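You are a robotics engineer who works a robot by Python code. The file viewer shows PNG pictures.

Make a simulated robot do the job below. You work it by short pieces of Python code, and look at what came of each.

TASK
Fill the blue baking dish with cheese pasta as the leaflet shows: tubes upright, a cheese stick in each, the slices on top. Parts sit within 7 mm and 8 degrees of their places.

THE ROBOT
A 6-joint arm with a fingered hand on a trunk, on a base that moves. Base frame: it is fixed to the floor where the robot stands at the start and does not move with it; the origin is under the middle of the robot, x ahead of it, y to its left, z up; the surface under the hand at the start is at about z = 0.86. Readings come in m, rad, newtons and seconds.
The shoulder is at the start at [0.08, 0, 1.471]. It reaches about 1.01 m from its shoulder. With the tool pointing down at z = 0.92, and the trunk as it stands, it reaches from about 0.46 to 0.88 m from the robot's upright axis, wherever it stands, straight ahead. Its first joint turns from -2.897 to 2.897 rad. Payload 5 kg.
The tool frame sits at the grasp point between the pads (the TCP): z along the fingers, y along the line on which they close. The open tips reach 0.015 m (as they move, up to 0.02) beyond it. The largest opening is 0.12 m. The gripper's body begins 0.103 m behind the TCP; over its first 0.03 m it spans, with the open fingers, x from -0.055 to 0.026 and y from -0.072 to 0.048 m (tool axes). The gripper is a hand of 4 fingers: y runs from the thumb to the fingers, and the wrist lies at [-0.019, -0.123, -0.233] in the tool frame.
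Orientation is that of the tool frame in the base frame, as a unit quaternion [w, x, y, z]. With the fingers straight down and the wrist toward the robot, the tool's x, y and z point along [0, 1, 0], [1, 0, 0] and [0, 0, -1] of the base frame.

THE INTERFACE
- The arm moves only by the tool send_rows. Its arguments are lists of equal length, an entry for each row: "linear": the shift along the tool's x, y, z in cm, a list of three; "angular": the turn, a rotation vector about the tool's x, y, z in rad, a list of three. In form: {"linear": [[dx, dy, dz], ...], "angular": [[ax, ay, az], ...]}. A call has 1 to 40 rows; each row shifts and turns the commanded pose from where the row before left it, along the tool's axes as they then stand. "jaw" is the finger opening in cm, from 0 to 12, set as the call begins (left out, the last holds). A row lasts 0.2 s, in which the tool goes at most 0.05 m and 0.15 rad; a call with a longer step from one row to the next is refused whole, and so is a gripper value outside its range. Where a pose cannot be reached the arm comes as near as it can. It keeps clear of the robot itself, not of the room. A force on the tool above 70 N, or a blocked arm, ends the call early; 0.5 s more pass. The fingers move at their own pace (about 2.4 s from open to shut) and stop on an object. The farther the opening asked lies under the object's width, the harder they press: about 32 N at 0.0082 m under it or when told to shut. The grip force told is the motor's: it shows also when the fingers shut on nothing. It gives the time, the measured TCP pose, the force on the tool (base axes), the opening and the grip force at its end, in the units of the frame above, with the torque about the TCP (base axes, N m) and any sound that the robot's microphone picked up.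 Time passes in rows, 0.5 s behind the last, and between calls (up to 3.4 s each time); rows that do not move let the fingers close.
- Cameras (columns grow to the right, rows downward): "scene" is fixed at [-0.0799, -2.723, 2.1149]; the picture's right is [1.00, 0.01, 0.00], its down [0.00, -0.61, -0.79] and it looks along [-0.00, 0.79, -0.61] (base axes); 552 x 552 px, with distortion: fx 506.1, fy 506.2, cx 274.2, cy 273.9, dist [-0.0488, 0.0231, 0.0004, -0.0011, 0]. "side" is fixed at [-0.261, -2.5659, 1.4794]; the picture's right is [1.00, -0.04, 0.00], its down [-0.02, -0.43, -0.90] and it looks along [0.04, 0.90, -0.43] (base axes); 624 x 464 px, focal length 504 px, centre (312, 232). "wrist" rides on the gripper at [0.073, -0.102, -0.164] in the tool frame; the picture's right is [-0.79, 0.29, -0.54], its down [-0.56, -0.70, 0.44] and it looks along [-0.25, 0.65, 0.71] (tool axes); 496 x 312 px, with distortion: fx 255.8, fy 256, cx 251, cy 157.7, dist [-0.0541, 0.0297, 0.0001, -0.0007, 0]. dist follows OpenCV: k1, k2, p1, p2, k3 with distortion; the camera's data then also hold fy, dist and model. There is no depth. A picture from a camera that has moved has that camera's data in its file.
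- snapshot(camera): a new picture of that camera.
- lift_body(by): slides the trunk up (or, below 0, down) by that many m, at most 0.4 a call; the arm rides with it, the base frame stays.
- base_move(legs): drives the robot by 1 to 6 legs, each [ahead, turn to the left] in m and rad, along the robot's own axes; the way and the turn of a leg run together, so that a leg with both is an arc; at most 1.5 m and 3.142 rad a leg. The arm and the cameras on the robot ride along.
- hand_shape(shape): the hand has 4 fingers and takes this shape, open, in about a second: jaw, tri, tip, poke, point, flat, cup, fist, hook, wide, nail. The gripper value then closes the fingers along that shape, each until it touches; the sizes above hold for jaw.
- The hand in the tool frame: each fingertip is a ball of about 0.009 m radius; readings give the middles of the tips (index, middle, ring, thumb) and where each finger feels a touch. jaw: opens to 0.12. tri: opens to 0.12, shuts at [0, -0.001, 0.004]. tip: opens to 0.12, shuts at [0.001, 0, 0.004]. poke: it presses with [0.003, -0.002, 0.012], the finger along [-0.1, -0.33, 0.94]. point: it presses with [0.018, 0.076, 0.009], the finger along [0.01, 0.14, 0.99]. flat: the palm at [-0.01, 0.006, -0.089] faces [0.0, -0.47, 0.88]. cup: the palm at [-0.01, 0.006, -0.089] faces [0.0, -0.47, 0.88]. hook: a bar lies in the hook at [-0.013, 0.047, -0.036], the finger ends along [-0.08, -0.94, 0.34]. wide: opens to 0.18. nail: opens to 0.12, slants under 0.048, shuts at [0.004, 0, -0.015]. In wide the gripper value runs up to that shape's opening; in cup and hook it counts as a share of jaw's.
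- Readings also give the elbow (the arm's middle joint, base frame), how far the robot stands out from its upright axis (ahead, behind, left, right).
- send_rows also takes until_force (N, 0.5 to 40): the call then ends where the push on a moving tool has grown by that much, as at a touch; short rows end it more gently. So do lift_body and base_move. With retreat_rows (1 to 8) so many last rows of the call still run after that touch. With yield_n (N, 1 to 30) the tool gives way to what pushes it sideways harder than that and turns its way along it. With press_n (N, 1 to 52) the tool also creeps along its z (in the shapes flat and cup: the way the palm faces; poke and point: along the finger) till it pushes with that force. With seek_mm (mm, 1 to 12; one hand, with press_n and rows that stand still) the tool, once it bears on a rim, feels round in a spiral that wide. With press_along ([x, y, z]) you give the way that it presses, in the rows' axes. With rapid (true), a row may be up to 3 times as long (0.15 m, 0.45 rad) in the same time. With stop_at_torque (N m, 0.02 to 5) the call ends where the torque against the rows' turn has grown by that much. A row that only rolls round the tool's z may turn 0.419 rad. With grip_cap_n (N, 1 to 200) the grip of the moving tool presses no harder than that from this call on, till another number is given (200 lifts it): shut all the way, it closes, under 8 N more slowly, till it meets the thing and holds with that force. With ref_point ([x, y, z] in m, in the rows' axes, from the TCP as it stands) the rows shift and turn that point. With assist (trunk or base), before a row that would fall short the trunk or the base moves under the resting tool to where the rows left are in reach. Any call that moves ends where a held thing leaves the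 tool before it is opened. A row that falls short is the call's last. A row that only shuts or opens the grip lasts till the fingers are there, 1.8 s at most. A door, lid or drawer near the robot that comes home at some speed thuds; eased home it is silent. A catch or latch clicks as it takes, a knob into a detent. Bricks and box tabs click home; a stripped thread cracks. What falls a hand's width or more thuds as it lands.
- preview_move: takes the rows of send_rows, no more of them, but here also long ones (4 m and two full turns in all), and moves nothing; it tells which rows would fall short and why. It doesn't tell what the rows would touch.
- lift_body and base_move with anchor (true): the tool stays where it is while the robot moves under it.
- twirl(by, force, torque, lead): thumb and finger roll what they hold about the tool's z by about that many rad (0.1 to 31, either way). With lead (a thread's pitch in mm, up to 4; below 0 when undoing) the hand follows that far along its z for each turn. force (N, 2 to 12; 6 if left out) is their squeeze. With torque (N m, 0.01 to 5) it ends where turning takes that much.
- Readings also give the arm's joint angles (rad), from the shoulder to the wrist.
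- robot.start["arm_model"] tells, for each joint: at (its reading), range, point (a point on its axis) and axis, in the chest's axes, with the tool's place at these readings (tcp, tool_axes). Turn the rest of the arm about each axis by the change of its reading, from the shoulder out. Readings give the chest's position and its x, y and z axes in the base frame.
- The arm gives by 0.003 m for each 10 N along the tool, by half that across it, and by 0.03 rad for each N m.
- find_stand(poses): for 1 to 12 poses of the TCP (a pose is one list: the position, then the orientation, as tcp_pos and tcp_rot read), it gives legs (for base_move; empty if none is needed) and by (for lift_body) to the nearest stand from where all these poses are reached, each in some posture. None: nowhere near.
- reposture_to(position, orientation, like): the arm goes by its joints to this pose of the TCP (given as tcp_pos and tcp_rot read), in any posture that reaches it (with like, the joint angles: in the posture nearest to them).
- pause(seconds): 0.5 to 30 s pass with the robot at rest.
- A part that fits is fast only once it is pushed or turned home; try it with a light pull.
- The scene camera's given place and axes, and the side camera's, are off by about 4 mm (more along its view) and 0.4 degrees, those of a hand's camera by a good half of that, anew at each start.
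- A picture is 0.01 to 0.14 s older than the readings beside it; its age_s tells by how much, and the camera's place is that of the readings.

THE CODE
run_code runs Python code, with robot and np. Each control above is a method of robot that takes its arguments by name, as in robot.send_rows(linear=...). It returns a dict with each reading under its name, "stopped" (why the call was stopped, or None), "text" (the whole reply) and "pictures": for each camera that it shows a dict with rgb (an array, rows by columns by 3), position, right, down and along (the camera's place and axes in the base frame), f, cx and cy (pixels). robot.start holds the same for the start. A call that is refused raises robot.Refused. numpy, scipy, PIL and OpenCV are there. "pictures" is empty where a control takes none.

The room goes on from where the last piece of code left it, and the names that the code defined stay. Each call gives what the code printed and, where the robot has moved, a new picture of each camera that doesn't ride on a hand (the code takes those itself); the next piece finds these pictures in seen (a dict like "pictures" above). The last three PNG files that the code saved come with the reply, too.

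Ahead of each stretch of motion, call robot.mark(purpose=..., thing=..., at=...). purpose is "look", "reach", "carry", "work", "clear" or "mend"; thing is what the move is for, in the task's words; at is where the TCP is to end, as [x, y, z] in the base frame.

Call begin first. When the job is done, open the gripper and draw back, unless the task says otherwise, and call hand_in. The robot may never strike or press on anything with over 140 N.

Request:
begin()

```text
The code runs in /workdir/runs/start0.
t: 0.0
tcp_pos: [0.6097, 0.3732, 1.1827]
tcp_rot: [0.0, 0.707, 0.707, 0.0]
ft_force: [0.4, 0.1, 1.0]
wrist_torque: [-0.03, -0.02, -0.03]
finger_gap: 0.1194
grip_force: 0.0
shape: jaw
fingertips: [[0.0081, 0.0678, 0.0043], [-0.0143, 0.0693, 0.0055], [-0.0358, 0.0689, 0.0], [-0.0001, -0.0692, 0.0025]]
joint angles: [-0.716, 0.691, 0.0, 1.745, -0.429, -1.89, 0.464]
elbow: [0.2981, 0.1898, 1.1811]
trunk travel left (down, up): [-0.75, 0.09]
robot x, y, heading: [0.0007, 0.0014, 0.0]
stands out: [0.702, 0.296, 0.464, 0.338]
chest position: [-0.0001, -0.0006, 1.4706]
chest axes: [[1.0, 0.0, -0.0001], [0.0, 1.0, -0.0001], [0.0001, 0.0001, 1.0]]
at 0 s; pictures: scene, side
```

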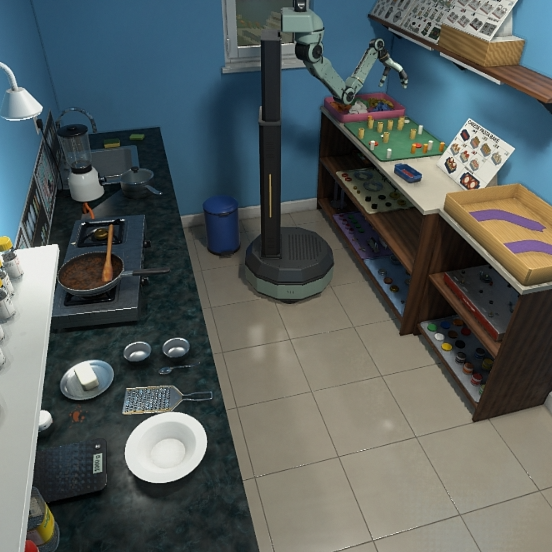

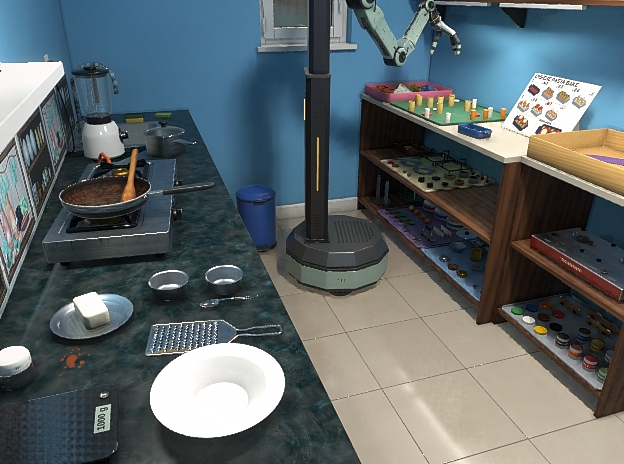

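```python
from PIL import Image
import cv2, json
print(robot.start.keys())
for k,v in robot.start.items():
    if k not in('pictures','text'): print(k,v)
def save(img,name,box=None,s=1):
    im=Image.fromarray(img)
    if box: im=im.crop(box)
    im=im.resize((int(im.width*s),int(im.height*s)),Image.LANCZOS); im.save(name)
P=robot.start['pictures']
for k in P: print(k,{a:b for a,b in P[k].items() if a!='rgb'})
save(P['scene']['rgb'],'a.png',(310,70,530,220),5)
save(P['side']['rgb'],'b.png',(350,50,624,170),5)
w=robot.snapshot(camera='wrist')
print(w.keys(), w['text'])
w0=w['pictures']['wrist']
print({a:b for a,b in w0.items() if a!='rgb'})
save(w0['rgb'],'c.png',None,3)
```

```text
dict_keys(['stopped', 'text', 't', 'tcp_pos', 'tcp_rot', 'ft_force', 'wrist_torque', 'finger_gap', 'grip_force', 'shape', 'fingertips', 'joint angles', 'elbow', 'trunk travel left (down, up)', 'robot x, y, heading', 'stands out', 'chest position', 'chest axes', 'pictures', 'arm_model'])
stopped None
t 0.0
tcp_pos [0.6097, 0.3732, 1.1827]
tcp_rot [0.0, 0.707, 0.707, 0.0]
ft_force [0.4, 0.1, 1.0]
wrist_torque [-0.03, -0.02, -0.03]
finger_gap 0.1194
grip_force 0.0
shape jaw
fingertips [[0.0081, 0.0678, 0.0043], [-0.0143, 0.0693, 0.0055], [-0.0358, 0.0689, 0.0], [-0.0001, -0.0692, 0.0025]]
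joint angles [-0.716, 0.691, 0.0, 1.745, -0.429, -1.89, 0.464]
elbow [0.2981, 0.1898, 1.1811]
trunk travel left (down, up) [-0.75, 0.09]
robot x, y, heading [0.0007, 0.0014, 0.0]
stands out [0.702, 0.296, 0.464, 0.338]
chest position [-0.0001, -0.0006, 1.4706]
chest axes [[1.0, 0.0, -0.0001], [0.0, 1.0, -0.0001], [0.0001, 0.0001, 1.0]]
arm_model {'at': [-0.71524, 0.69115, 0.0, 1.74585, -0.42848, -1.89037, 0.46408], 'range': [[-2.86234, 2.86234], [-1.15192, 2.16421], [0.0, 0.0], [0.03491, 2.56563], [-2.86234, 2.86234], [-2.00713, 2.00713], [-3.00197, 3.00197]], 'point': [[0.0799, -0.0002, 0.1051], [0.0799, -0.0002, 0.0001], [0.1386, 0.0509, -0.094], [0.2983, 0.1896, -0.2889], [0.3737, 0.2551, -0.2311], [0.4867, 0.3533, -0.055], [0.5289, 0.3533, -0.1109]], 'axis': [[0.0001, 0.0001, -1.0], [0.6558, -0.7549, 0.0], [0.0, 0.0, 0.0], [0.6558, -0.7549, 0.0], [0.4889, 0.4247, 0.762], [0.3575, -0.8943, 0.269], [0.6018, 0.0003, -0.7986]], 'slides': [False, False, False, False, False, False, False], 'tcp': [0.6097, 0.3728, -0.288], 'tool_axes': [[-0.0001, 1.0, 0.0003], [1.0, 0.0001, 0.0], [0.0, 0.0003, -1.0]]}
scene {'position': array([-0.0799, -2.723 ,  2.1149]), 'right': array([1.    , 0.0058, 0.    ]), 'down': array([ 0.0035, -0.6108, -0.7918]), 'along': array([-0.0046,  0.7918, -0.6108]), 'f': 506.1, 'cx': 274.2, 'cy': 273.9, 'fy': 506.2, 'dist': array([-0.0488,  0.0231,  0.0004, -0.0011,  0.    ]), 'model': 'radial', 'age_s': 0.065}
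wrist {'position': array([0.5077, 0.4467, 1.3472]), 'right': array([ 0.2883, -0.7894,  0.5419]), 'down': array([-0.7006, -0.5597, -0.4425]), 'along': array([ 0.6526, -0.2521, -0.7145]), 'f': 255.8, 'cx': 251.0, 'cy': 157.7, 'fy': 256.0, 'dist': array([-0.0541,  0.0297,  0.0001, -0.0007,  0.    ]), 'model': 'radial', 'age_s': 0.043}
side {'position': array([-0.261 , -2.5659,  1.4794]), 'right': array([ 0.999 , -0.0443,  0.    ]), 'down': array([-0.0191, -0.4304, -0.9024]), 'along': array([ 0.0399,  0.9016, -0.4308]), 'f': 503.5, 'cx': 312.0, 'cy': 232.0, 'age_s': 0.112}
dict_keys(['stopped', 'text', 'taken', 'pictures']) taken
{'position': array([0.5077, 0.4467, 1.3472]), 'right': array([ 0.2883, -0.7894,  0.5419]), 'down': array([-0.7006, -0.5597, -0.4425]), 'along': array([ 0.6526, -0.2521, -0.7145]), 'f': 255.8, 'cx': 251.0, 'cy': 157.7, 'fy': 256.0, 'dist': array([-0.0541,  0.0297,  0.0001, -0.0007,  0.    ]), 'model': 'radial', 'age_s': 0.043}
at 0 s; pictures: a.png, b.png, c.png
```

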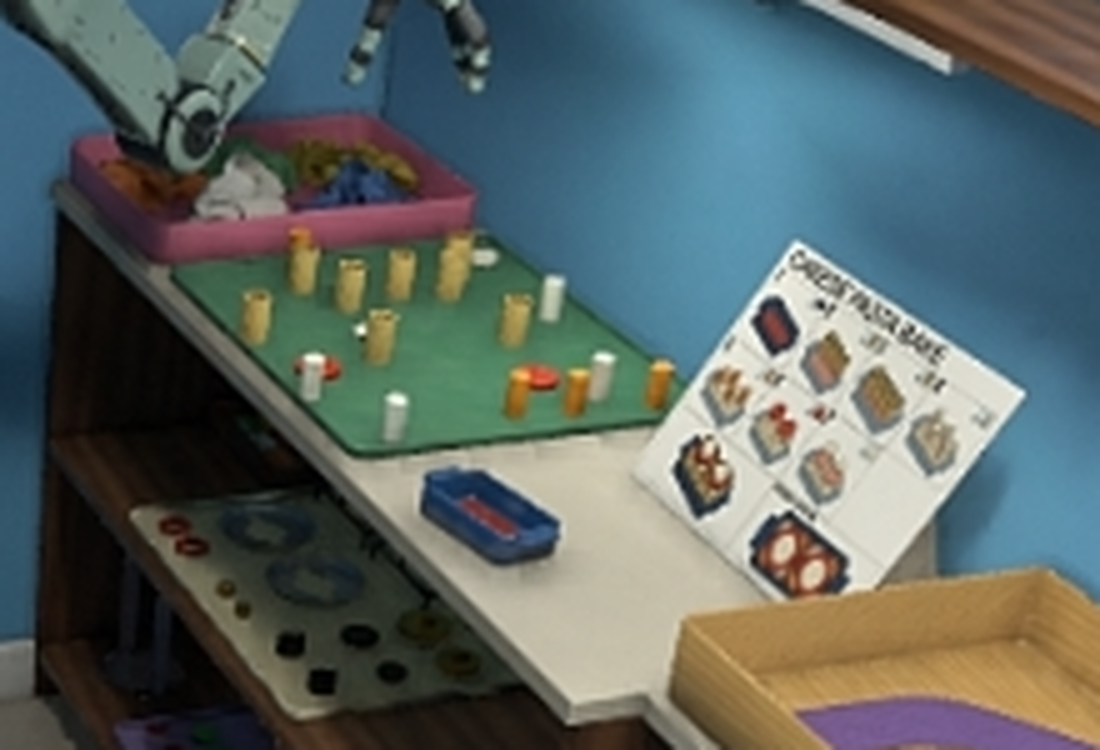

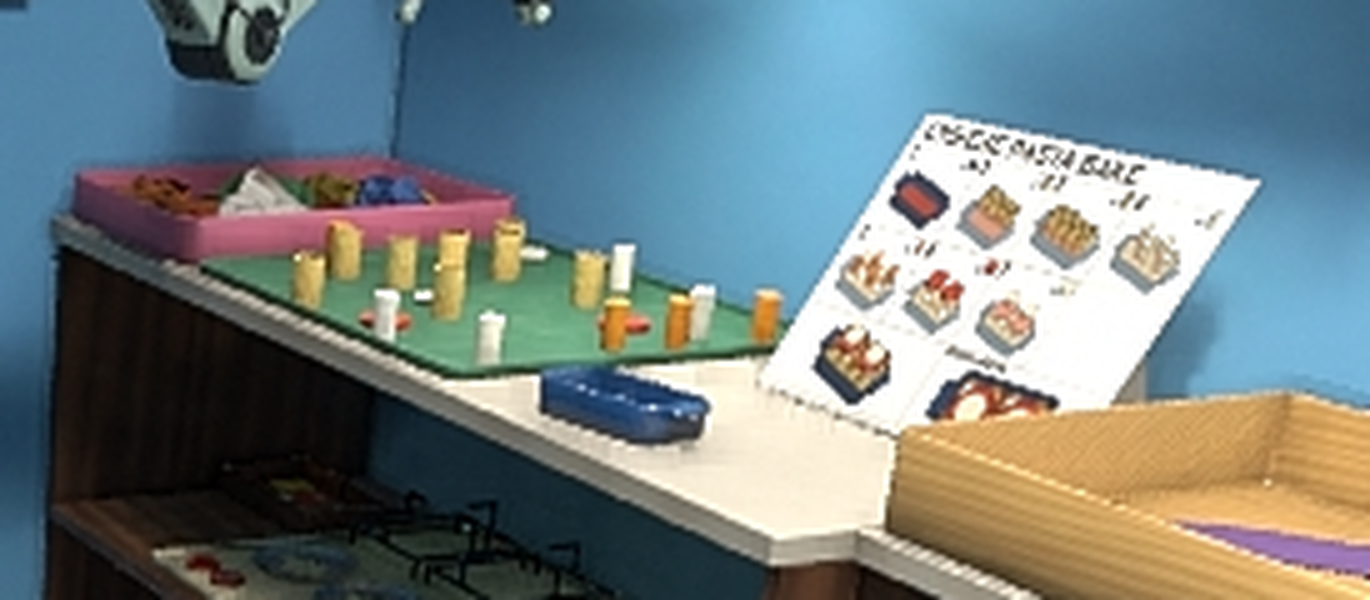

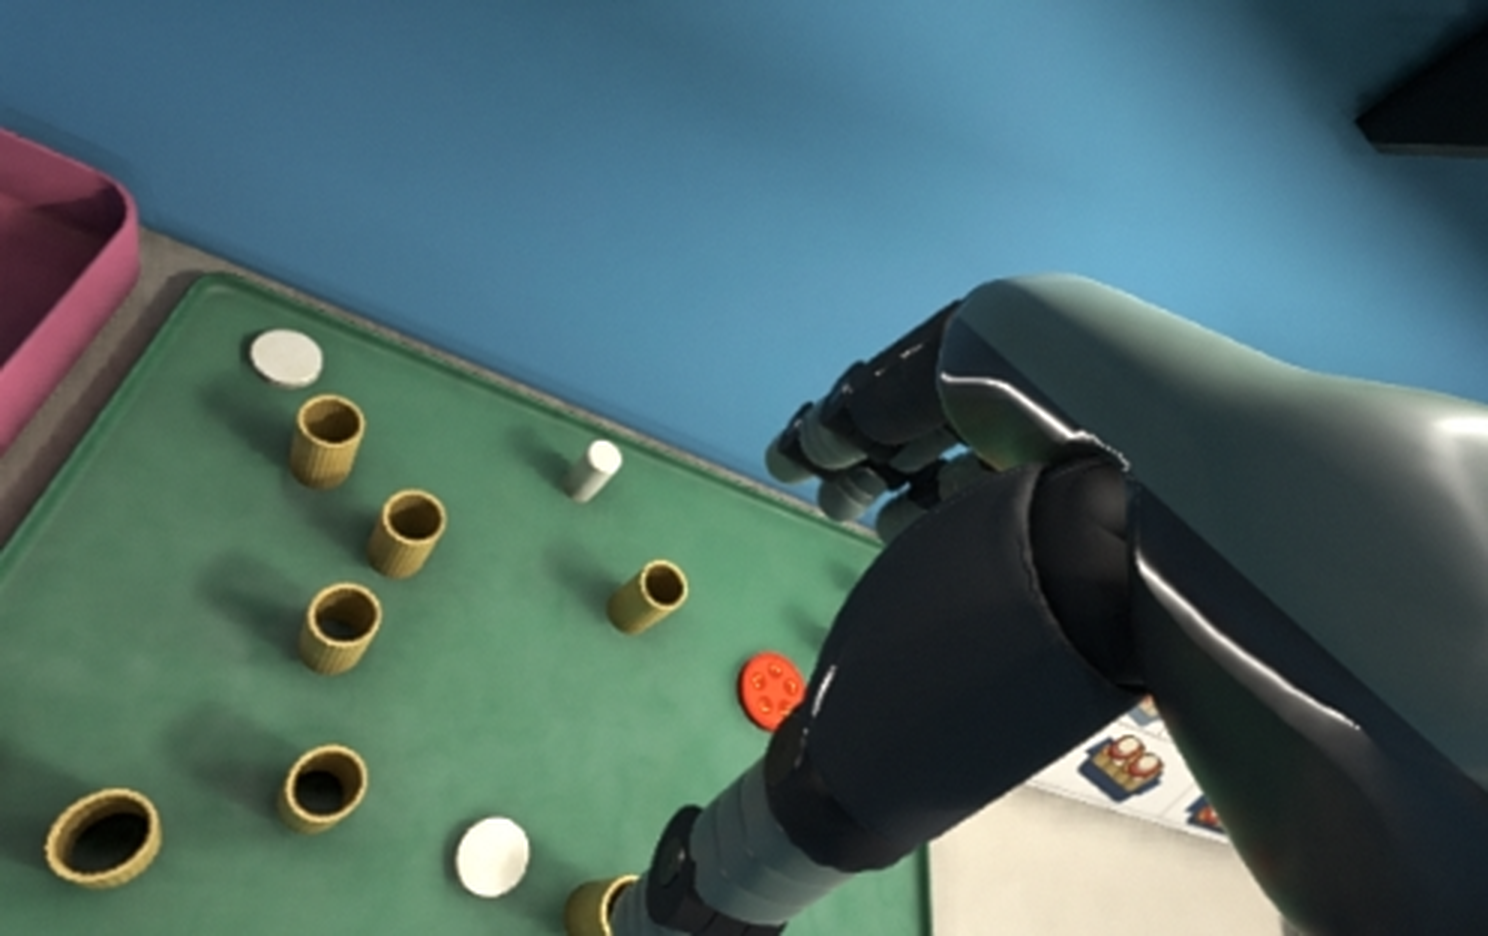

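```python
from scipy.spatial.transform import Rotation as Rot
def K(c): return np.array([[c['f'],0,c['cx']],[0,c.get('fy',c['f']),c['cy']],[0,0,1.]])
def D(c): return np.array(c.get('dist',np.zeros(5)),float)
def Rc(c): return np.array([c['right'],c['down'],c['along']]).T
def ray(c,u,v):
    p=cv2.undistortPoints(np.array([[[u,v]]],float),K(c),D(c))[0,0]
    d=Rc(c)@np.array([p[0],p[1],1]); return d/np.linalg.norm(d)
def onz(c,u,v,z):
    d=ray(c,u,v); o=np.array(c['position']); return o+d*(z-o[2])/d[2]
def proj(c,X):
    X=np.atleast_2d(X); q=(X-np.array(c['position']))@Rc(c)
    return cv2.projectPoints(q.astype(float),np.zeros(3),np.zeros(3),K(c),D(c))[0][:,0]
def tri(obs):
    A=np.zeros((3,3));b=np.zeros(3)
    for c,u,v in obs:
        d=ray(c,u,v);M=np.eye(3)-np.outer(d,d);A+=M;b+=M@np.array(c['position'])
    X=np.linalg.solve(A,b); return X,[np.round(proj(c,X)[0]-[u,v],1) for c,u,v in obs]
np.set_printoptions(precision=4,suppress=True,linewidth=160)
S=P['scene'];Sd=P['side']
def a2(u,v): return (310+(u+.5)/5-.5,70+(v+.5)/5-.5)
def b2(u,v): return (350+(u+.5)/5-.5,50+(v+.5)/5-.5)
def c2(u,v): return ((u+.5)/3-.5,(v+.5)/3-.5)
for n,pa,pb,pc in [('white disc far',(485,258),(535,254),(286,357)),('white stick top',(553,280),(624,247),(603,457)),('tube top',(516,298),(588,255),(665,582)),('tomato',(536,376),(628,324),(772,691)),('white disc',(361,330),(424,296),(492,856))]:
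    print(n,tri([(S,*a2(*pa)),(Sd,*b2(*pb)),(w0,*c2(*pc))]))
for n,pa,pb in [('leaf TL',(795,239),(926,113)),('leaf TR',(1027,393),(1262,181)),('leaf BL',(632,473),(756,384)),('table corner',(570,710),(775,540)),('dish',(490,500),(625,385))]:
    print(n,tri([(S,*a2(*pa)),(Sd,*b2(*pb))]))
for n,pa in [('leafBL',(632,473)),('tablecorner',(570,710)),('table far',(55,185)),('mat1',(355,455)),('mat2',(168,270)),('mat3',(490,233)),('dishbottom',(490,535))]:
    print(n,onz(S,*a2(*pa),0.86))
save(P['side']['rgb'],'a.png',(495,65,610,145),10)
save(P['scene']['rgb'],'b.png',(430,110,520,200),10)
```

```text
white disc far (array([0.7952, 0.6073, 0.8597]), [array([-0.4, -0.5]), array([0.7, 0.3]), array([-0.5,  0.6])])
white stick top (array([0.8335, 0.4019, 0.9087]), [array([-0.4, -0.4]), array([0.9, 0. ]), array([-1.2,  1.3])])
tube top (array([0.7679, 0.3255, 0.9152]), [array([-0.4, -0.5]), array([ 1.5, -0.1]), array([-2.2,  2.5])])
tomato (array([0.7737, 0.1973, 0.8644]), [array([-0.4, -0.2]), array([ 0.8, -0.1]), array([-0.8,  0.9])])
white disc (array([0.5845, 0.3369, 0.8662]), [array([ 0.1, -0.4]), array([1.3, 0.2]), array([-3.4,  4.5])])
leaf TL (array([0.9753, 0.0031, 1.1131]), [array([-0.8, -0.5]), array([0.9, 0.4])])
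leaf TR (array([ 1.0793, -0.4115,  1.1146]), [array([-0.7, -0.4]), array([0.8, 0.4])])
leaf BL (array([ 0.8319, -0.0361,  0.8498]), [array([-1.1, -0.6]), array([1.2, 0.6])])
table corner (array([ 0.6347, -0.5795,  0.8536]), [array([-1. , -0.6]), array([1.2, 0.6])])
dish (array([ 0.6291, -0.2018,  0.8928]), [array([-0.6, -0.3]), array([0.6, 0.3])])
leafBL [ 0.8287 -0.0657  0.86  ]
tablecorner [ 0.6345 -0.596   0.86  ]
table far [0.2328 0.8717 0.86  ]
mat1 [ 0.5177 -0.0241  0.86  ]
mat2 [0.3611 0.5453 0.86  ]
mat3 [0.8226 0.6929 0.86  ]
dishbottom [ 0.6328 -0.224   0.86  ]
at 0 s; pictures: a.png, b.png
```

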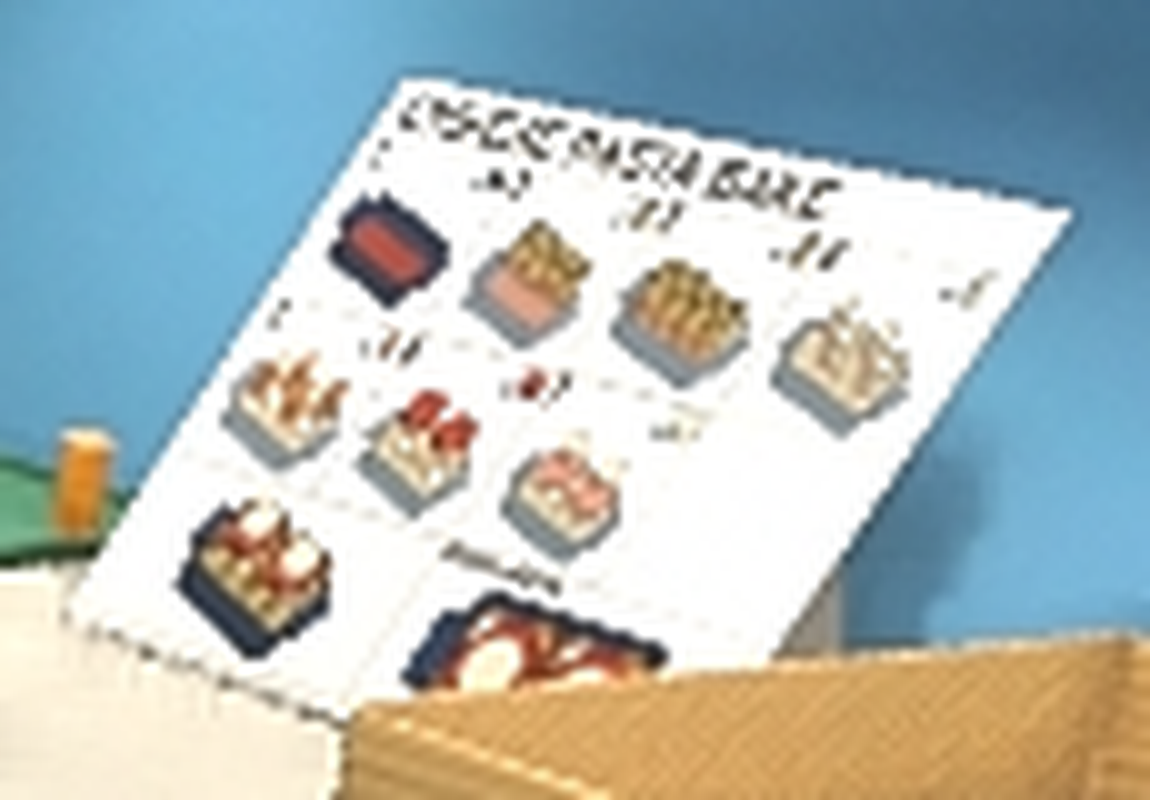

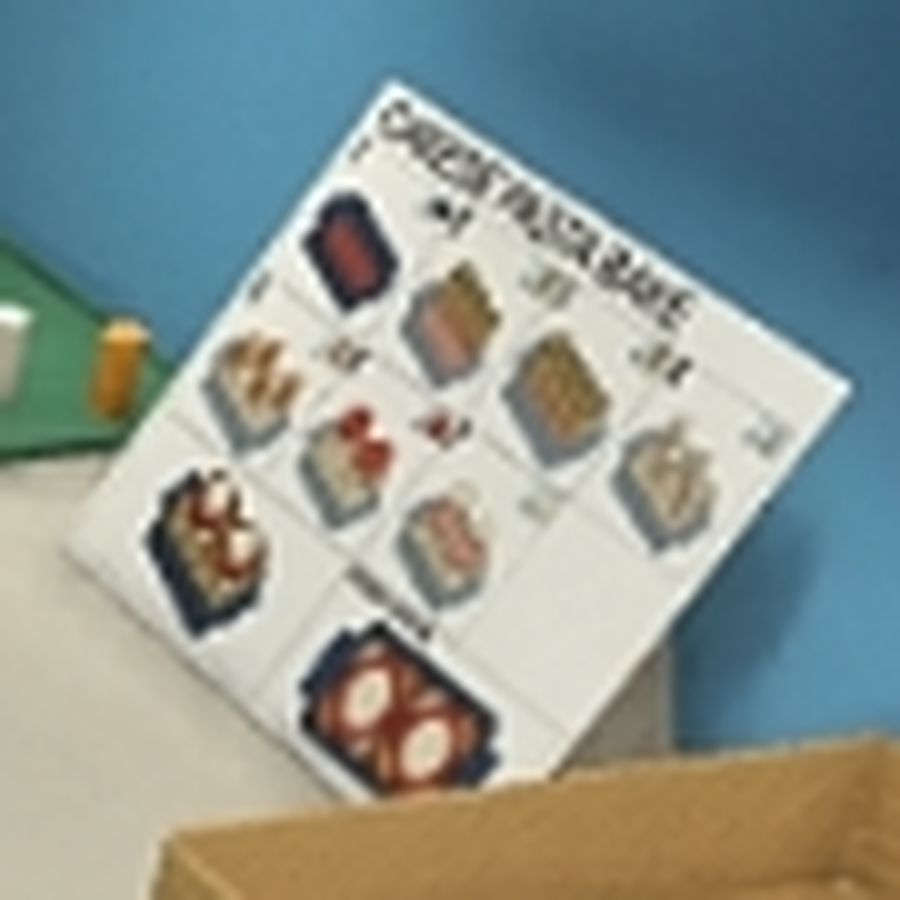

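```python
from scipy.optimize import least_squares
AM=robot.start['arm_model']
q0=np.array(AM['at']);AP=np.array(AM['point']);AX=np.array(AM['axis']);RG=np.array(AM['range'])
TC0=np.array(AM['tcp']);TA0=np.array(AM['tool_axes']).T
def fk(q,full=False):
    R=np.eye(3);t=np.zeros(3);pts=[]
    for i in range(7):
        pts.append(R@AP[i]+t)
        if i==2: continue
        Ri=Rot.from_rotvec(AX[i]/np.linalg.norm(AX[i])*(q[i]-q0[i])).as_matrix()
        t=R@(AP[i]-Ri@AP[i])+t;R=R@Ri
    if full: return R@TC0+t,R@TA0,np.array(pts)
    return R@TC0+t,R@TA0
IDX=[0,1,3,4,5,6]
def ik(p,R,qs=None,chest=(0,0,1.4706),hd=0.):
    Rh=Rot.from_euler('z',hd).as_matrix()
    pc=Rh.T@(np.array(p)-np.array(chest));Rq=Rh.T@R
    qs=q0 if qs is None else np.array(qs)
    def f(x):
        q=np.zeros(7);q[IDX]=x;a,B=fk(q)
        return np.r_[a-pc,0.3*Rot.from_matrix(B@Rq.T).as_rotvec()]
    r=least_squares(f,np.clip(qs[IDX],RG[IDX,0]+1e-4,RG[IDX,1]-1e-4),bounds=(RG[IDX,0],RG[IDX,1]),xtol=1e-6,ftol=1e-8)
    q=np.zeros(7);q[IDX]=r.x
    return q,np.linalg.norm(r.fun)
R0=np.array([[0,1,0],[1,0,0],[0,0,-1.]]).T
def Rz(a): return Rot.from_euler('z',a,degrees=True).as_matrix()
def Rd(yaw,pitch=0,roll=0):
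    # yaw about base z; pitch>0: fingers point forward (tool z leans to tool +y)
    return Rz(yaw)@R0@Rot.from_euler('x',-pitch,degrees=True).as_matrix()@Rot.from_euler('y',roll,degrees=True).as_matrix()
def q2R(q): return Rot.from_quat([q[1],q[2],q[3],q[0]]).as_matrix()
Rs=q2R(robot.start['tcp_rot']);ps=np.array(robot.start['tcp_pos'])
CP=Rs.T@(w0['position']-ps);CR=Rs.T@Rc(w0)
print(CP,CR)
def camat(p,R):
    c={k:w0[k] for k in('f','fy','cx','cy','dist')};M=R@CR
    c.update(position=p+R@CP,right=M[:,0],down=M[:,1],along=M[:,2]);return c
TL=np.array([0.9753,0.0031,1.1131]);TR=np.array([1.0793,-0.4115,1.1146]);BL=np.array([0.831,-0.04,0.858]);BR=BL+TR-TL
dish=np.array([0.63,-0.21,0.87])
for p,R in [((0.65,-0.3,1.1),Rd(0)),((0.7,-0.35,1.1),Rd(0,15)),((0.72,-0.38,1.05),Rd(0,0)),((0.72,-0.38,1.08),Rd(10,10)),((0.62,-0.38,1.08),Rd(0,0))]:
    p=np.array(p);c=camat(p,R);print(p,c['position'],np.round(proj(c,[TL,TR,BR,BL,dish])).tolist(),ik(p,R))
save(S['rgb'],'a.png',(340,0,552,140),5)
save(Sd['rgb'],'b.png',(400,0,624,100),5)
print(Rd(0,15))
```

```text
[ 0.0735 -0.102  -0.1645] [[-0.7894 -0.5597 -0.2521]
 [ 0.2883 -0.7006  0.6526]
 [-0.5419  0.4425  0.7145]]
[ 0.65 -0.3   1.1 ] [ 0.548  -0.2265  1.2645] [[144.0, -118.0], [361.0, 56.0], [282.0, 173.0], [83.0, 86.0], [97.0, 240.0]] (array([ 0.6202,  0.5886,  0.    ,  1.6479,  0.3594, -1.6791, -0.4778]), np.float64(2.2176510808416636e-08))
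[ 0.7  -0.35  1.1 ] [ 0.5589 -0.2765  1.2325] [[73.0, -84.0], [304.0, 87.0], [237.0, 212.0], [-10.0, 118.0], [-36.0, 316.0]] (array([ 0.6972,  0.5996,  0.    ,  1.4961,  0.5444, -1.3549, -0.6051]), np.float64(6.661843241108613e-12))
[ 0.72 -0.38  1.05] [ 0.618  -0.3065  1.2145] [[-9.0, -344.0], [353.0, 19.0], [259.0, 167.0], [-12.0, 50.0], [-34.0, 257.0]] (array([ 0.6576,  0.7973,  0.    ,  1.0903,  0.3851, -1.3655, -0.6351]), np.float64(2.074440015735753e-09))
[ 0.72 -0.38  1.08] [ 0.5802 -0.33    1.2243] [[115.0, -104.0], [336.0, 84.0], [248.0, 210.0], [24.0, 84.0], [-51.0, 258.0]] (array([ 0.7227,  0.7777,  0.    ,  1.1436,  0.622 , -1.3753, -0.8455]), np.float64(2.4038968881109242e-08))
[ 0.62 -0.38  1.08] [ 0.518  -0.3065  1.2445] [[97.0, -208.0], [341.0, 14.0], [263.0, 141.0], [52.0, 38.0], [55.0, 184.0]] (array([ 0.7636,  0.6258,  0.    ,  1.5112,  0.43  , -1.6323, -0.6246]), np.float64(7.514139412915503e-12))
[[ 0.      0.9659  0.2588]
 [ 1.      0.      0.    ]
 [ 0.      0.2588 -0.9659]]
at 0 s; pictures: a.png, b.png
```

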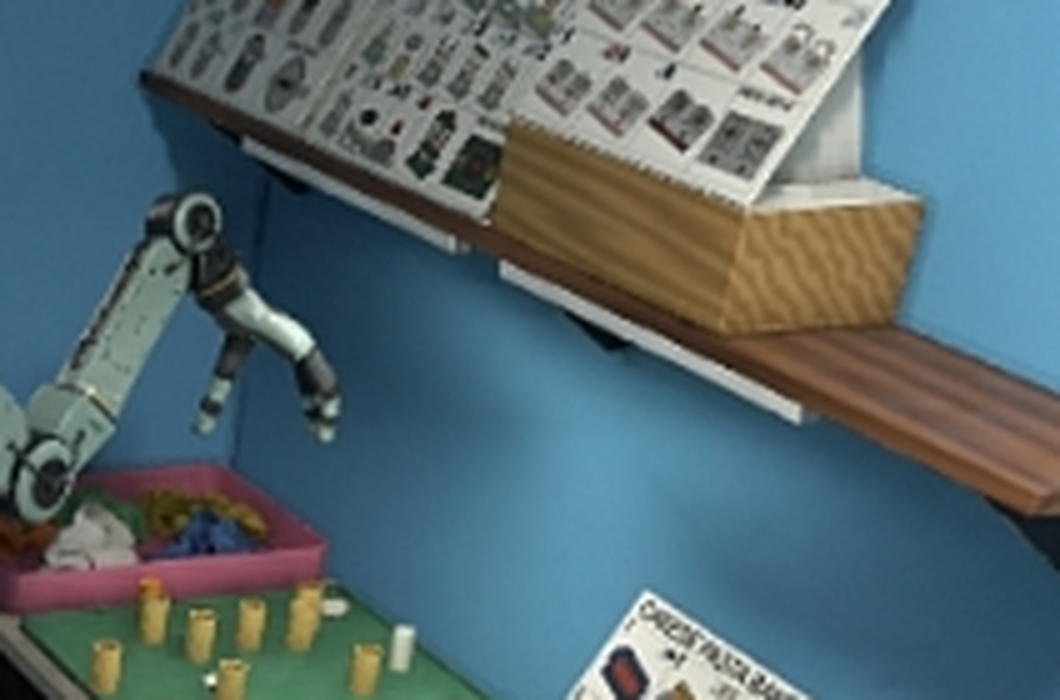

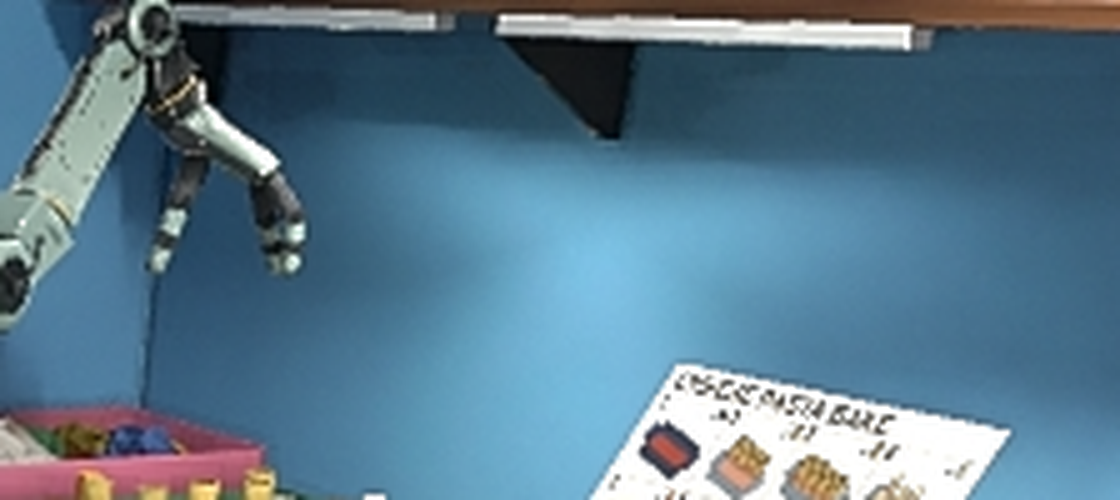

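```python
print(tri([(S,500.6,84),(Sd,582.4,7.6)]), tri([(S,340+502/5,268/5),(Sd,400+498/5,26/5)]))
ST={'r':robot.start}
def cur():
    r=ST['r'];return np.array(r['tcp_pos']),q2R(r['tcp_rot'])
def rows_from(p,R,poses):
    L=[];A=[]
    for p1,R1 in poses:
        L.append((100*R.T@(p1-p)).tolist());A.append(Rot.from_matrix(R.T@R1).as_rotvec().tolist());p,R=p1,R1
    return L,A
def show(r):
    print({k:r.get(k) for k in('t','stopped','tcp_pos','tcp_rot','ft_force','finger_gap','grip_force')})
def path(p,R,wps,vmax=0.04,wmax=0.11,blend=0.03,ease=True,vend=0.008):
    # polyline through wps [(p,R)], corners rounded, resampled to rows with eased speed
    Pn=[np.array(p)]+[np.array(w[0],float) for w in wps];Rn=[R]+[w[1] for w in wps]
    seg=[max(np.linalg.norm(Pn[i+1]-Pn[i]),np.linalg.norm(Rot.from_matrix(Rn[i].T@Rn[i+1]).as_rotvec())*vmax/wmax,1e-6) for i in range(len(wps))]
    cs=np.r_[0,np.cumsum(seg)]
    def at(s):
        i=int(np.clip(np.searchsorted(cs,s,side='right')-1,0,len(seg)-1));u=np.clip((s-cs[i])/seg[i],0,1)
        return Pn[i]+(Pn[i+1]-Pn[i])*u, Rn[i]@Rot.from_rotvec(u*Rot.from_matrix(Rn[i].T@Rn[i+1]).as_rotvec()).as_matrix()
    def sm(s):
        for i in range(1,len(cs)-1):
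            b=min(blend,seg[i-1]/2,seg[i]/2)
            if abs(s-cs[i])<b:
                u=(s-cs[i]+b)/(2*b);a=at(cs[i]-b)[0];c=at(cs[i]+b)[0]
                return (1-u)**2*a+2*u*(1-u)*Pn[i]+u*u*c, at(s)[1]
        return at(s)
    T=cs[-1];n=1
    while True:
        k=np.arange(n)
        v=np.minimum(vmax,np.minimum(0.012*(k+1),vend*(n-k)*1.0)) if ease else np.full(n,vmax)
        if v.sum()>=T: break
        n+=1
    s=np.cumsum(v)*T/v.sum()
    return [sm(x) for x in s]
CMD={'pose':None}
def go(wps,jaw=None,still=0,vmax=0.04,wmax=0.11,blend=0.03,ease=True,vend=0.008,quiet=False,pre=0,**kw):
    p,R=CMD['pose'] if CMD['pose'] is not None else cur()
    poses=[(p,R)]*pre+(path(p,R,wps,vmax,wmax,blend,ease,vend) if wps else [])
    poses=poses+[poses[-1] if poses else (p,R)]*still
    assert len(poses)<=40,len(poses)
    L,A=rows_from(p,R,poses)
    if jaw is not None: kw['jaw']=jaw
    r=robot.send_rows(linear=L,angular=A,**kw);ST['r']=r
    CMD['pose']=None
    if not quiet:
        show(r);pm,Rm=cur();print(' err mm',np.round(1000*(pm-poses[-1][0]),1),'deg',np.round(np.degrees(Rot.from_matrix(Rm@poses[-1][1].T).as_rotvec()),2),'rows',len(L))
    return r
WP=[]
def snap(name=None,s=3):
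    c=robot.snapshot(camera='wrist')['pictures']['wrist'];c['tcp']=cur();c['read']={k:v for k,v in ST['r'].items() if k!='pictures'};WP.append(c)
    if name: save(c['rgb'],name,None,s)
    print('wrist pic',len(WP)-1);return c
w0['tcp']=(ps,Rs);WP.append(w0)
robot.mark(purpose='look',thing='leaflet and blue baking dish',at=[0.62,0.02,1.16])
r=robot.hand_shape(shape='tip');ST['r']=r;print(r['text'])
r=go([((0.62,0.02,1.16),Rd(0,3))],jaw=4.6)
print(r['text'])
snap('c.png')
```

```text
(array([ 0.9286, -0.4018,  1.4195]), [array([-1.1, -0.6]), array([1.3, 0.5])]) (array([0.7916, 0.1228, 1.4174]), [array([-0.7, -0.4]), array([0.7, 0.3])])
t: 0.9
tcp_pos: [0.6095, 0.3732, 1.1829]
tcp_rot: [0.0, 0.707, 0.707, 0.0]
ft_force: [1.2, 0.3, 0.0]
wrist_torque: [-0.02, 0.0, -0.01]
finger_gap: 0.116
grip_force: 0.1
shape: tip
fingertips: [[-0.0009, 0.0644, 0.005], [-0.0121, -0.0044, -0.0495], [-0.0327, -0.0082, -0.0629], [0.0006, -0.0696, 0.0021]]
joint angles: [-0.716, 0.691, 0.0, 1.745, -0.429, -1.89, 0.464]
elbow: [0.2981, 0.1898, 1.1811]
trunk travel left (down, up): [-0.75, 0.09]
robot x, y, heading: [0.0007, 0.0014, 0.0]
stands out: [0.686, 0.296, 0.464, 0.338]
chest position: [-0.0002, -0.0006, 1.4706]
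chest axes: [[1.0, 0.0, 0.0], [0.0, 1.0, -0.0001], [0.0, 0.0001, 1.0]]
{'t': 3.9, 'stopped': None, 'tcp_pos': [0.6193, 0.0192, 1.1597], 'tcp_rot': [0.018, 0.707, 0.706, 0.016], 'ft_force': [0.1, 0.2, 0.6], 'finger_gap': 0.0457, 'grip_force': 0.0}
 err mm [-0.7 -0.8 -0.3] deg [-0.16  0.24 -0.09] rows 13
t: 3.9
tcp_pos: [0.6193, 0.0192, 1.1597]
tcp_rot: [0.018, 0.707, 0.706, 0.016]
ft_force: [0.1, 0.2, 0.6]
wrist_torque: [0.0, -0.05, -0.03]
finger_gap: 0.0457
grip_force: 0.0
shape: tip
fingertips: [[0.0, 0.0317, 0.0039], [-0.0117, -0.0044, -0.0557], [-0.0327, -0.0079, -0.0645], [-0.0002, -0.0333, 0.0042]]
joint angles: [-0.003, 0.414, 0.0, 2.194, -0.005, -1.911, 0.002]
elbow: [0.2804, 0.0024, 1.1141]
joints allow a turn about the tool's z of: [0.698, -0.873]
trunk travel left (down, up): [-0.75, 0.09]
robot x, y, heading: [0.0007, 0.0014, 0.0]
stands out: [0.68, 0.296, 0.338, 0.338]
chest position: [-0.0004, -0.001, 1.4706]
chest axes: [[1.0, 0.0, 0.0001], [0.0, 1.0, 0.0001], [-0.0001, -0.0001, 1.0]]
wrist pic 1
at 4 s; pictures: scene, side, c.png
```

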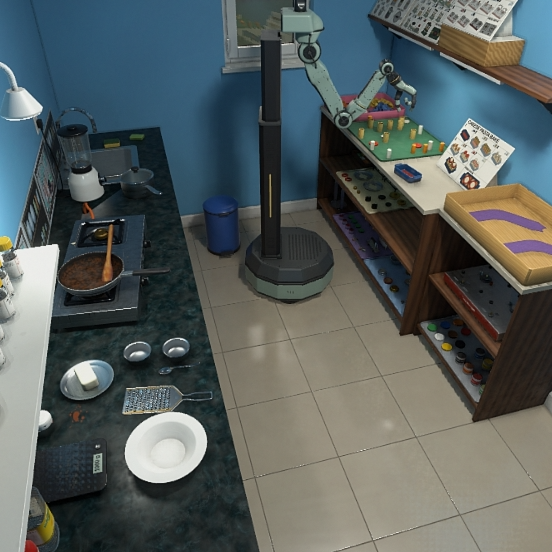

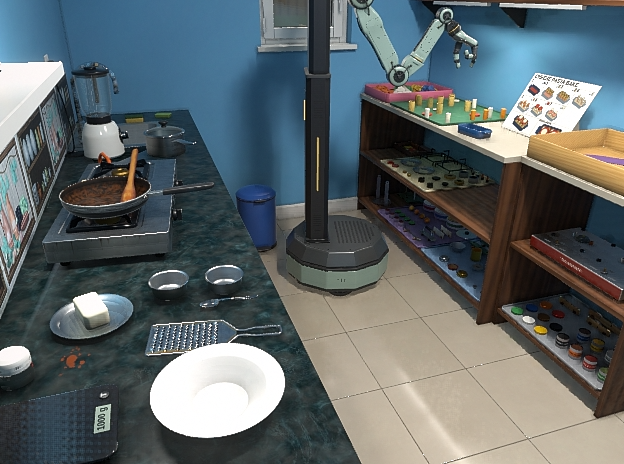

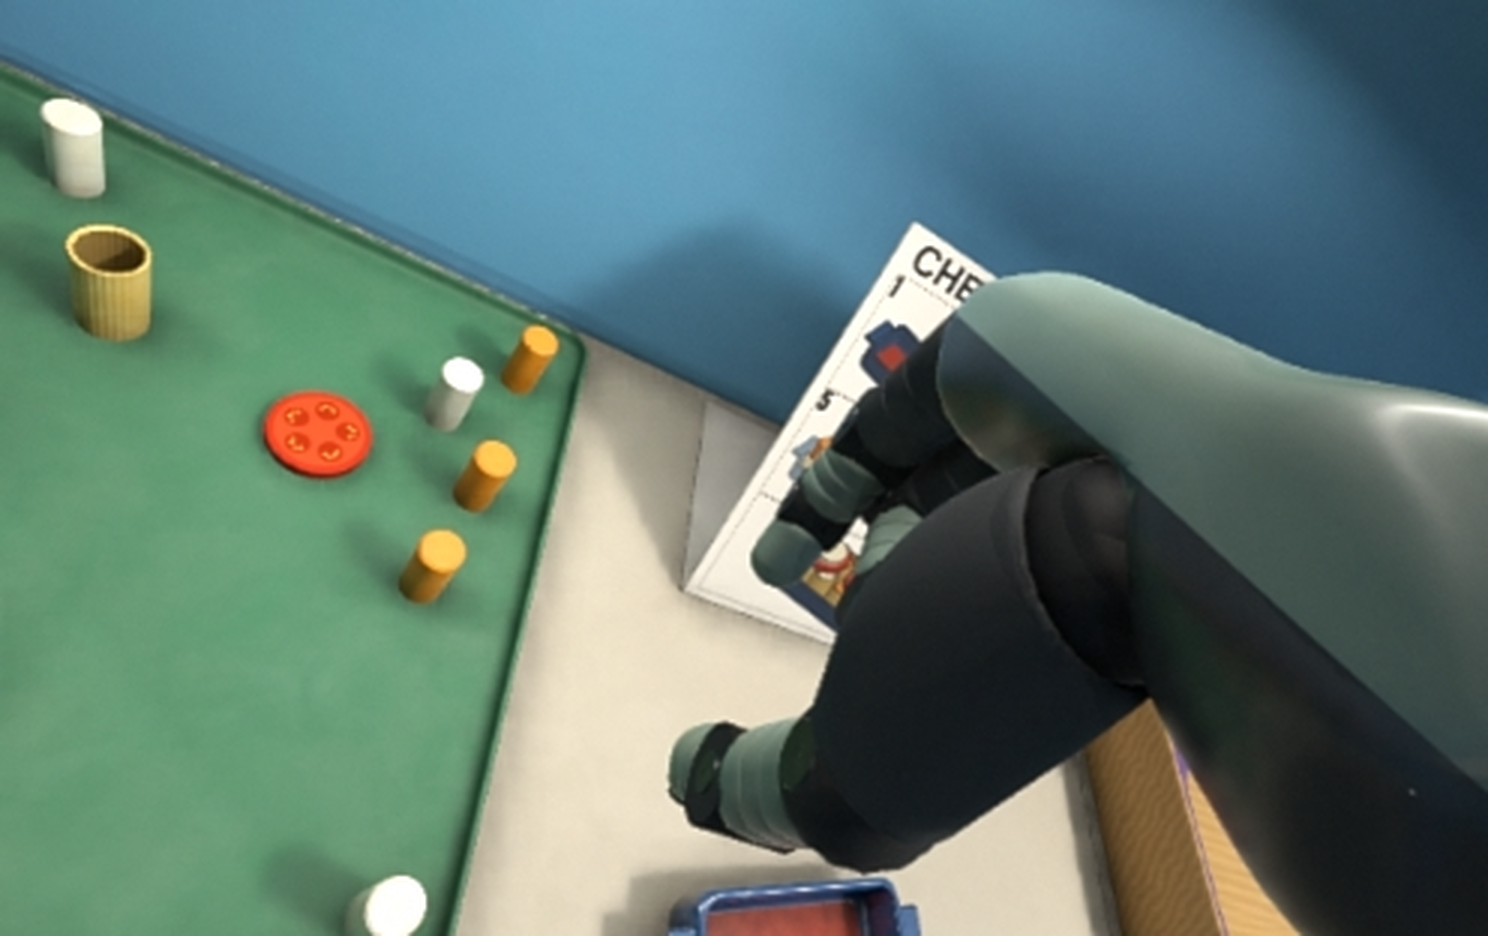

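```python
w1=WP[1]
print(tri([(S,*a2(795,239)),(Sd,*b2(926,113)),(w1,*c2(915,222))]),tri([(S,*a2(632,473)),(Sd,*b2(756,384)),(w1,*c2(684,591))]))
free=np.array([(3,3),(493,3),(493,125),(350,85),(320,95),(245,180),(220,245),(215,309),(3,309)],np.float32)
def Lp(u,v): return TL+u*(TR-TL)+v*(BL-TL)
pts=np.array([Lp(u,v) for u,v in [(0.02,0.15),(0.98,0.15),(0.98,0.42),(0.75,0.7),(0.75,0.98),(0.02,0.98),(0.3,0.98)]])
dp=np.array([[0.63+a,-0.21+b,0.885] for a,b in [(-0.06,0.07),(0.02,0.09),(0.06,-0.07),(-0.02,-0.09)]])
from scipy.optimize import minimize
def cost(x,withdish):
    p=x[:3];R=Rd(*(x[3:]*100));c=camat(p,R)
    uv=proj(c,np.r_[pts,dp] if withdish else pts)
    d=np.array([cv2.pointPolygonTest(free,(float(a),float(b)),True) for a,b in uv])
    area=cv2.contourArea(proj(c,[Lp(0,0.15),Lp(1,0.15),Lp(1,0.7),Lp(0,0.7)]).astype(np.float32))
    return -np.sqrt(area)+np.sum(np.minimum(d-4,0)**2)*0.5+0.01*np.sum((x[3:]*100)**2)+1e4*max(0,p[0]-0.76)**2+1e4*max(0,1.0-p[2])**2
for wd in(True,False):
    r=minimize(cost,[0.66,-0.33,1.1,0,0.15,0],args=(wd,),method='Powell');r=minimize(cost,r.x,args=(wd,),method='Nelder-Mead',options=dict(maxiter=3000))
    x=r.x;p=x[:3];R=Rd(*(x[3:]*100));c=camat(p,R);print(x,r.fun,c['position'],np.round(proj(c,[TL,TR,BR,BL,dish])).tolist(),ik(p,R))
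```

```text
(array([ 0.9668, -0.0187,  1.1208]), [array([-0.9, -0.4]), array([ 1.5, -0.5]), array([-1.8,  1.9])]) (array([ 0.8249, -0.058 ,  0.8585]), [array([-1.1, -0.4]), array([ 1.8, -0.1]), array([-1.2,  1. ])])
[ 0.6433 -0.4064  1.1544 -0.1452 -0.0566  0.2086] -141.14010336581708 [ 0.5648 -0.3756  1.3434] [[-15.0, -31.0], [264.0, 3.0], [254.0, 145.0], [49.0, 152.0], [95.0, 267.0]] (array([ 0.8278,  0.8729,  0.    ,  1.2251,  0.5592, -1.7274, -0.2402]), np.float64(3.871562834097902e-14))
[ 0.7428 -0.3207  1.067  -0.1353  0.0987  0.1845] -176.7120114310455 [ 0.6194 -0.2728  1.2262] [[-9.0, -41.0], [311.0, 48.0], [284.0, 206.0], [12.0, 204.0], [56.0, 421.0]] (array([ 0.6533,  0.667 ,  0.    ,  1.2618,  0.5808, -1.2687, -0.3165]), np.float64(1.2887240587850822e-09))
at 4 s; pictures: none, as the robot has not moved
```

```python
robot.mark(purpose='look',thing='leaflet',at=[0.73,-0.32,1.075])
r=go([((0.73,-0.32,1.075),Rd(-12,11,17))])
c=snap('c.png')
def rect(c,f,W,H,name):
    uu,vv=np.meshgrid(np.linspace(-0.04,1.04,W),np.linspace(-0.04,1.04,H))
    X=f(uu.reshape(-1,1),vv.reshape(-1,1));uv=proj(c,X).reshape(H,W,2).astype(np.float32)
    im=cv2.remap(c['rgb'],uv[...,0],uv[...,1],cv2.INTER_CUBIC);Image.fromarray(im).save(name);return im
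TL=np.array([0.968,-0.016,1.12]);BL=np.array([0.825,-0.057,0.859])
_=rect(c,Lp,1500,1060,'b.png')
```

```text
{'t': 7.0, 'stopped': None, 'tcp_pos': [0.7318, -0.3206, 1.0739], 'tcp_rot': [-0.019, 0.755, 0.631, 0.178], 'ft_force': [-0.5, -0.3, 0.0], 'finger_gap': 0.0458, 'grip_force': 0.1}
 err mm [ 1.8 -0.6 -1.1] deg [ 0.29 -0.37  0.12] rows 13
wrist pic 2
at 7 s; pictures: scene, side, c.png, b.png
```

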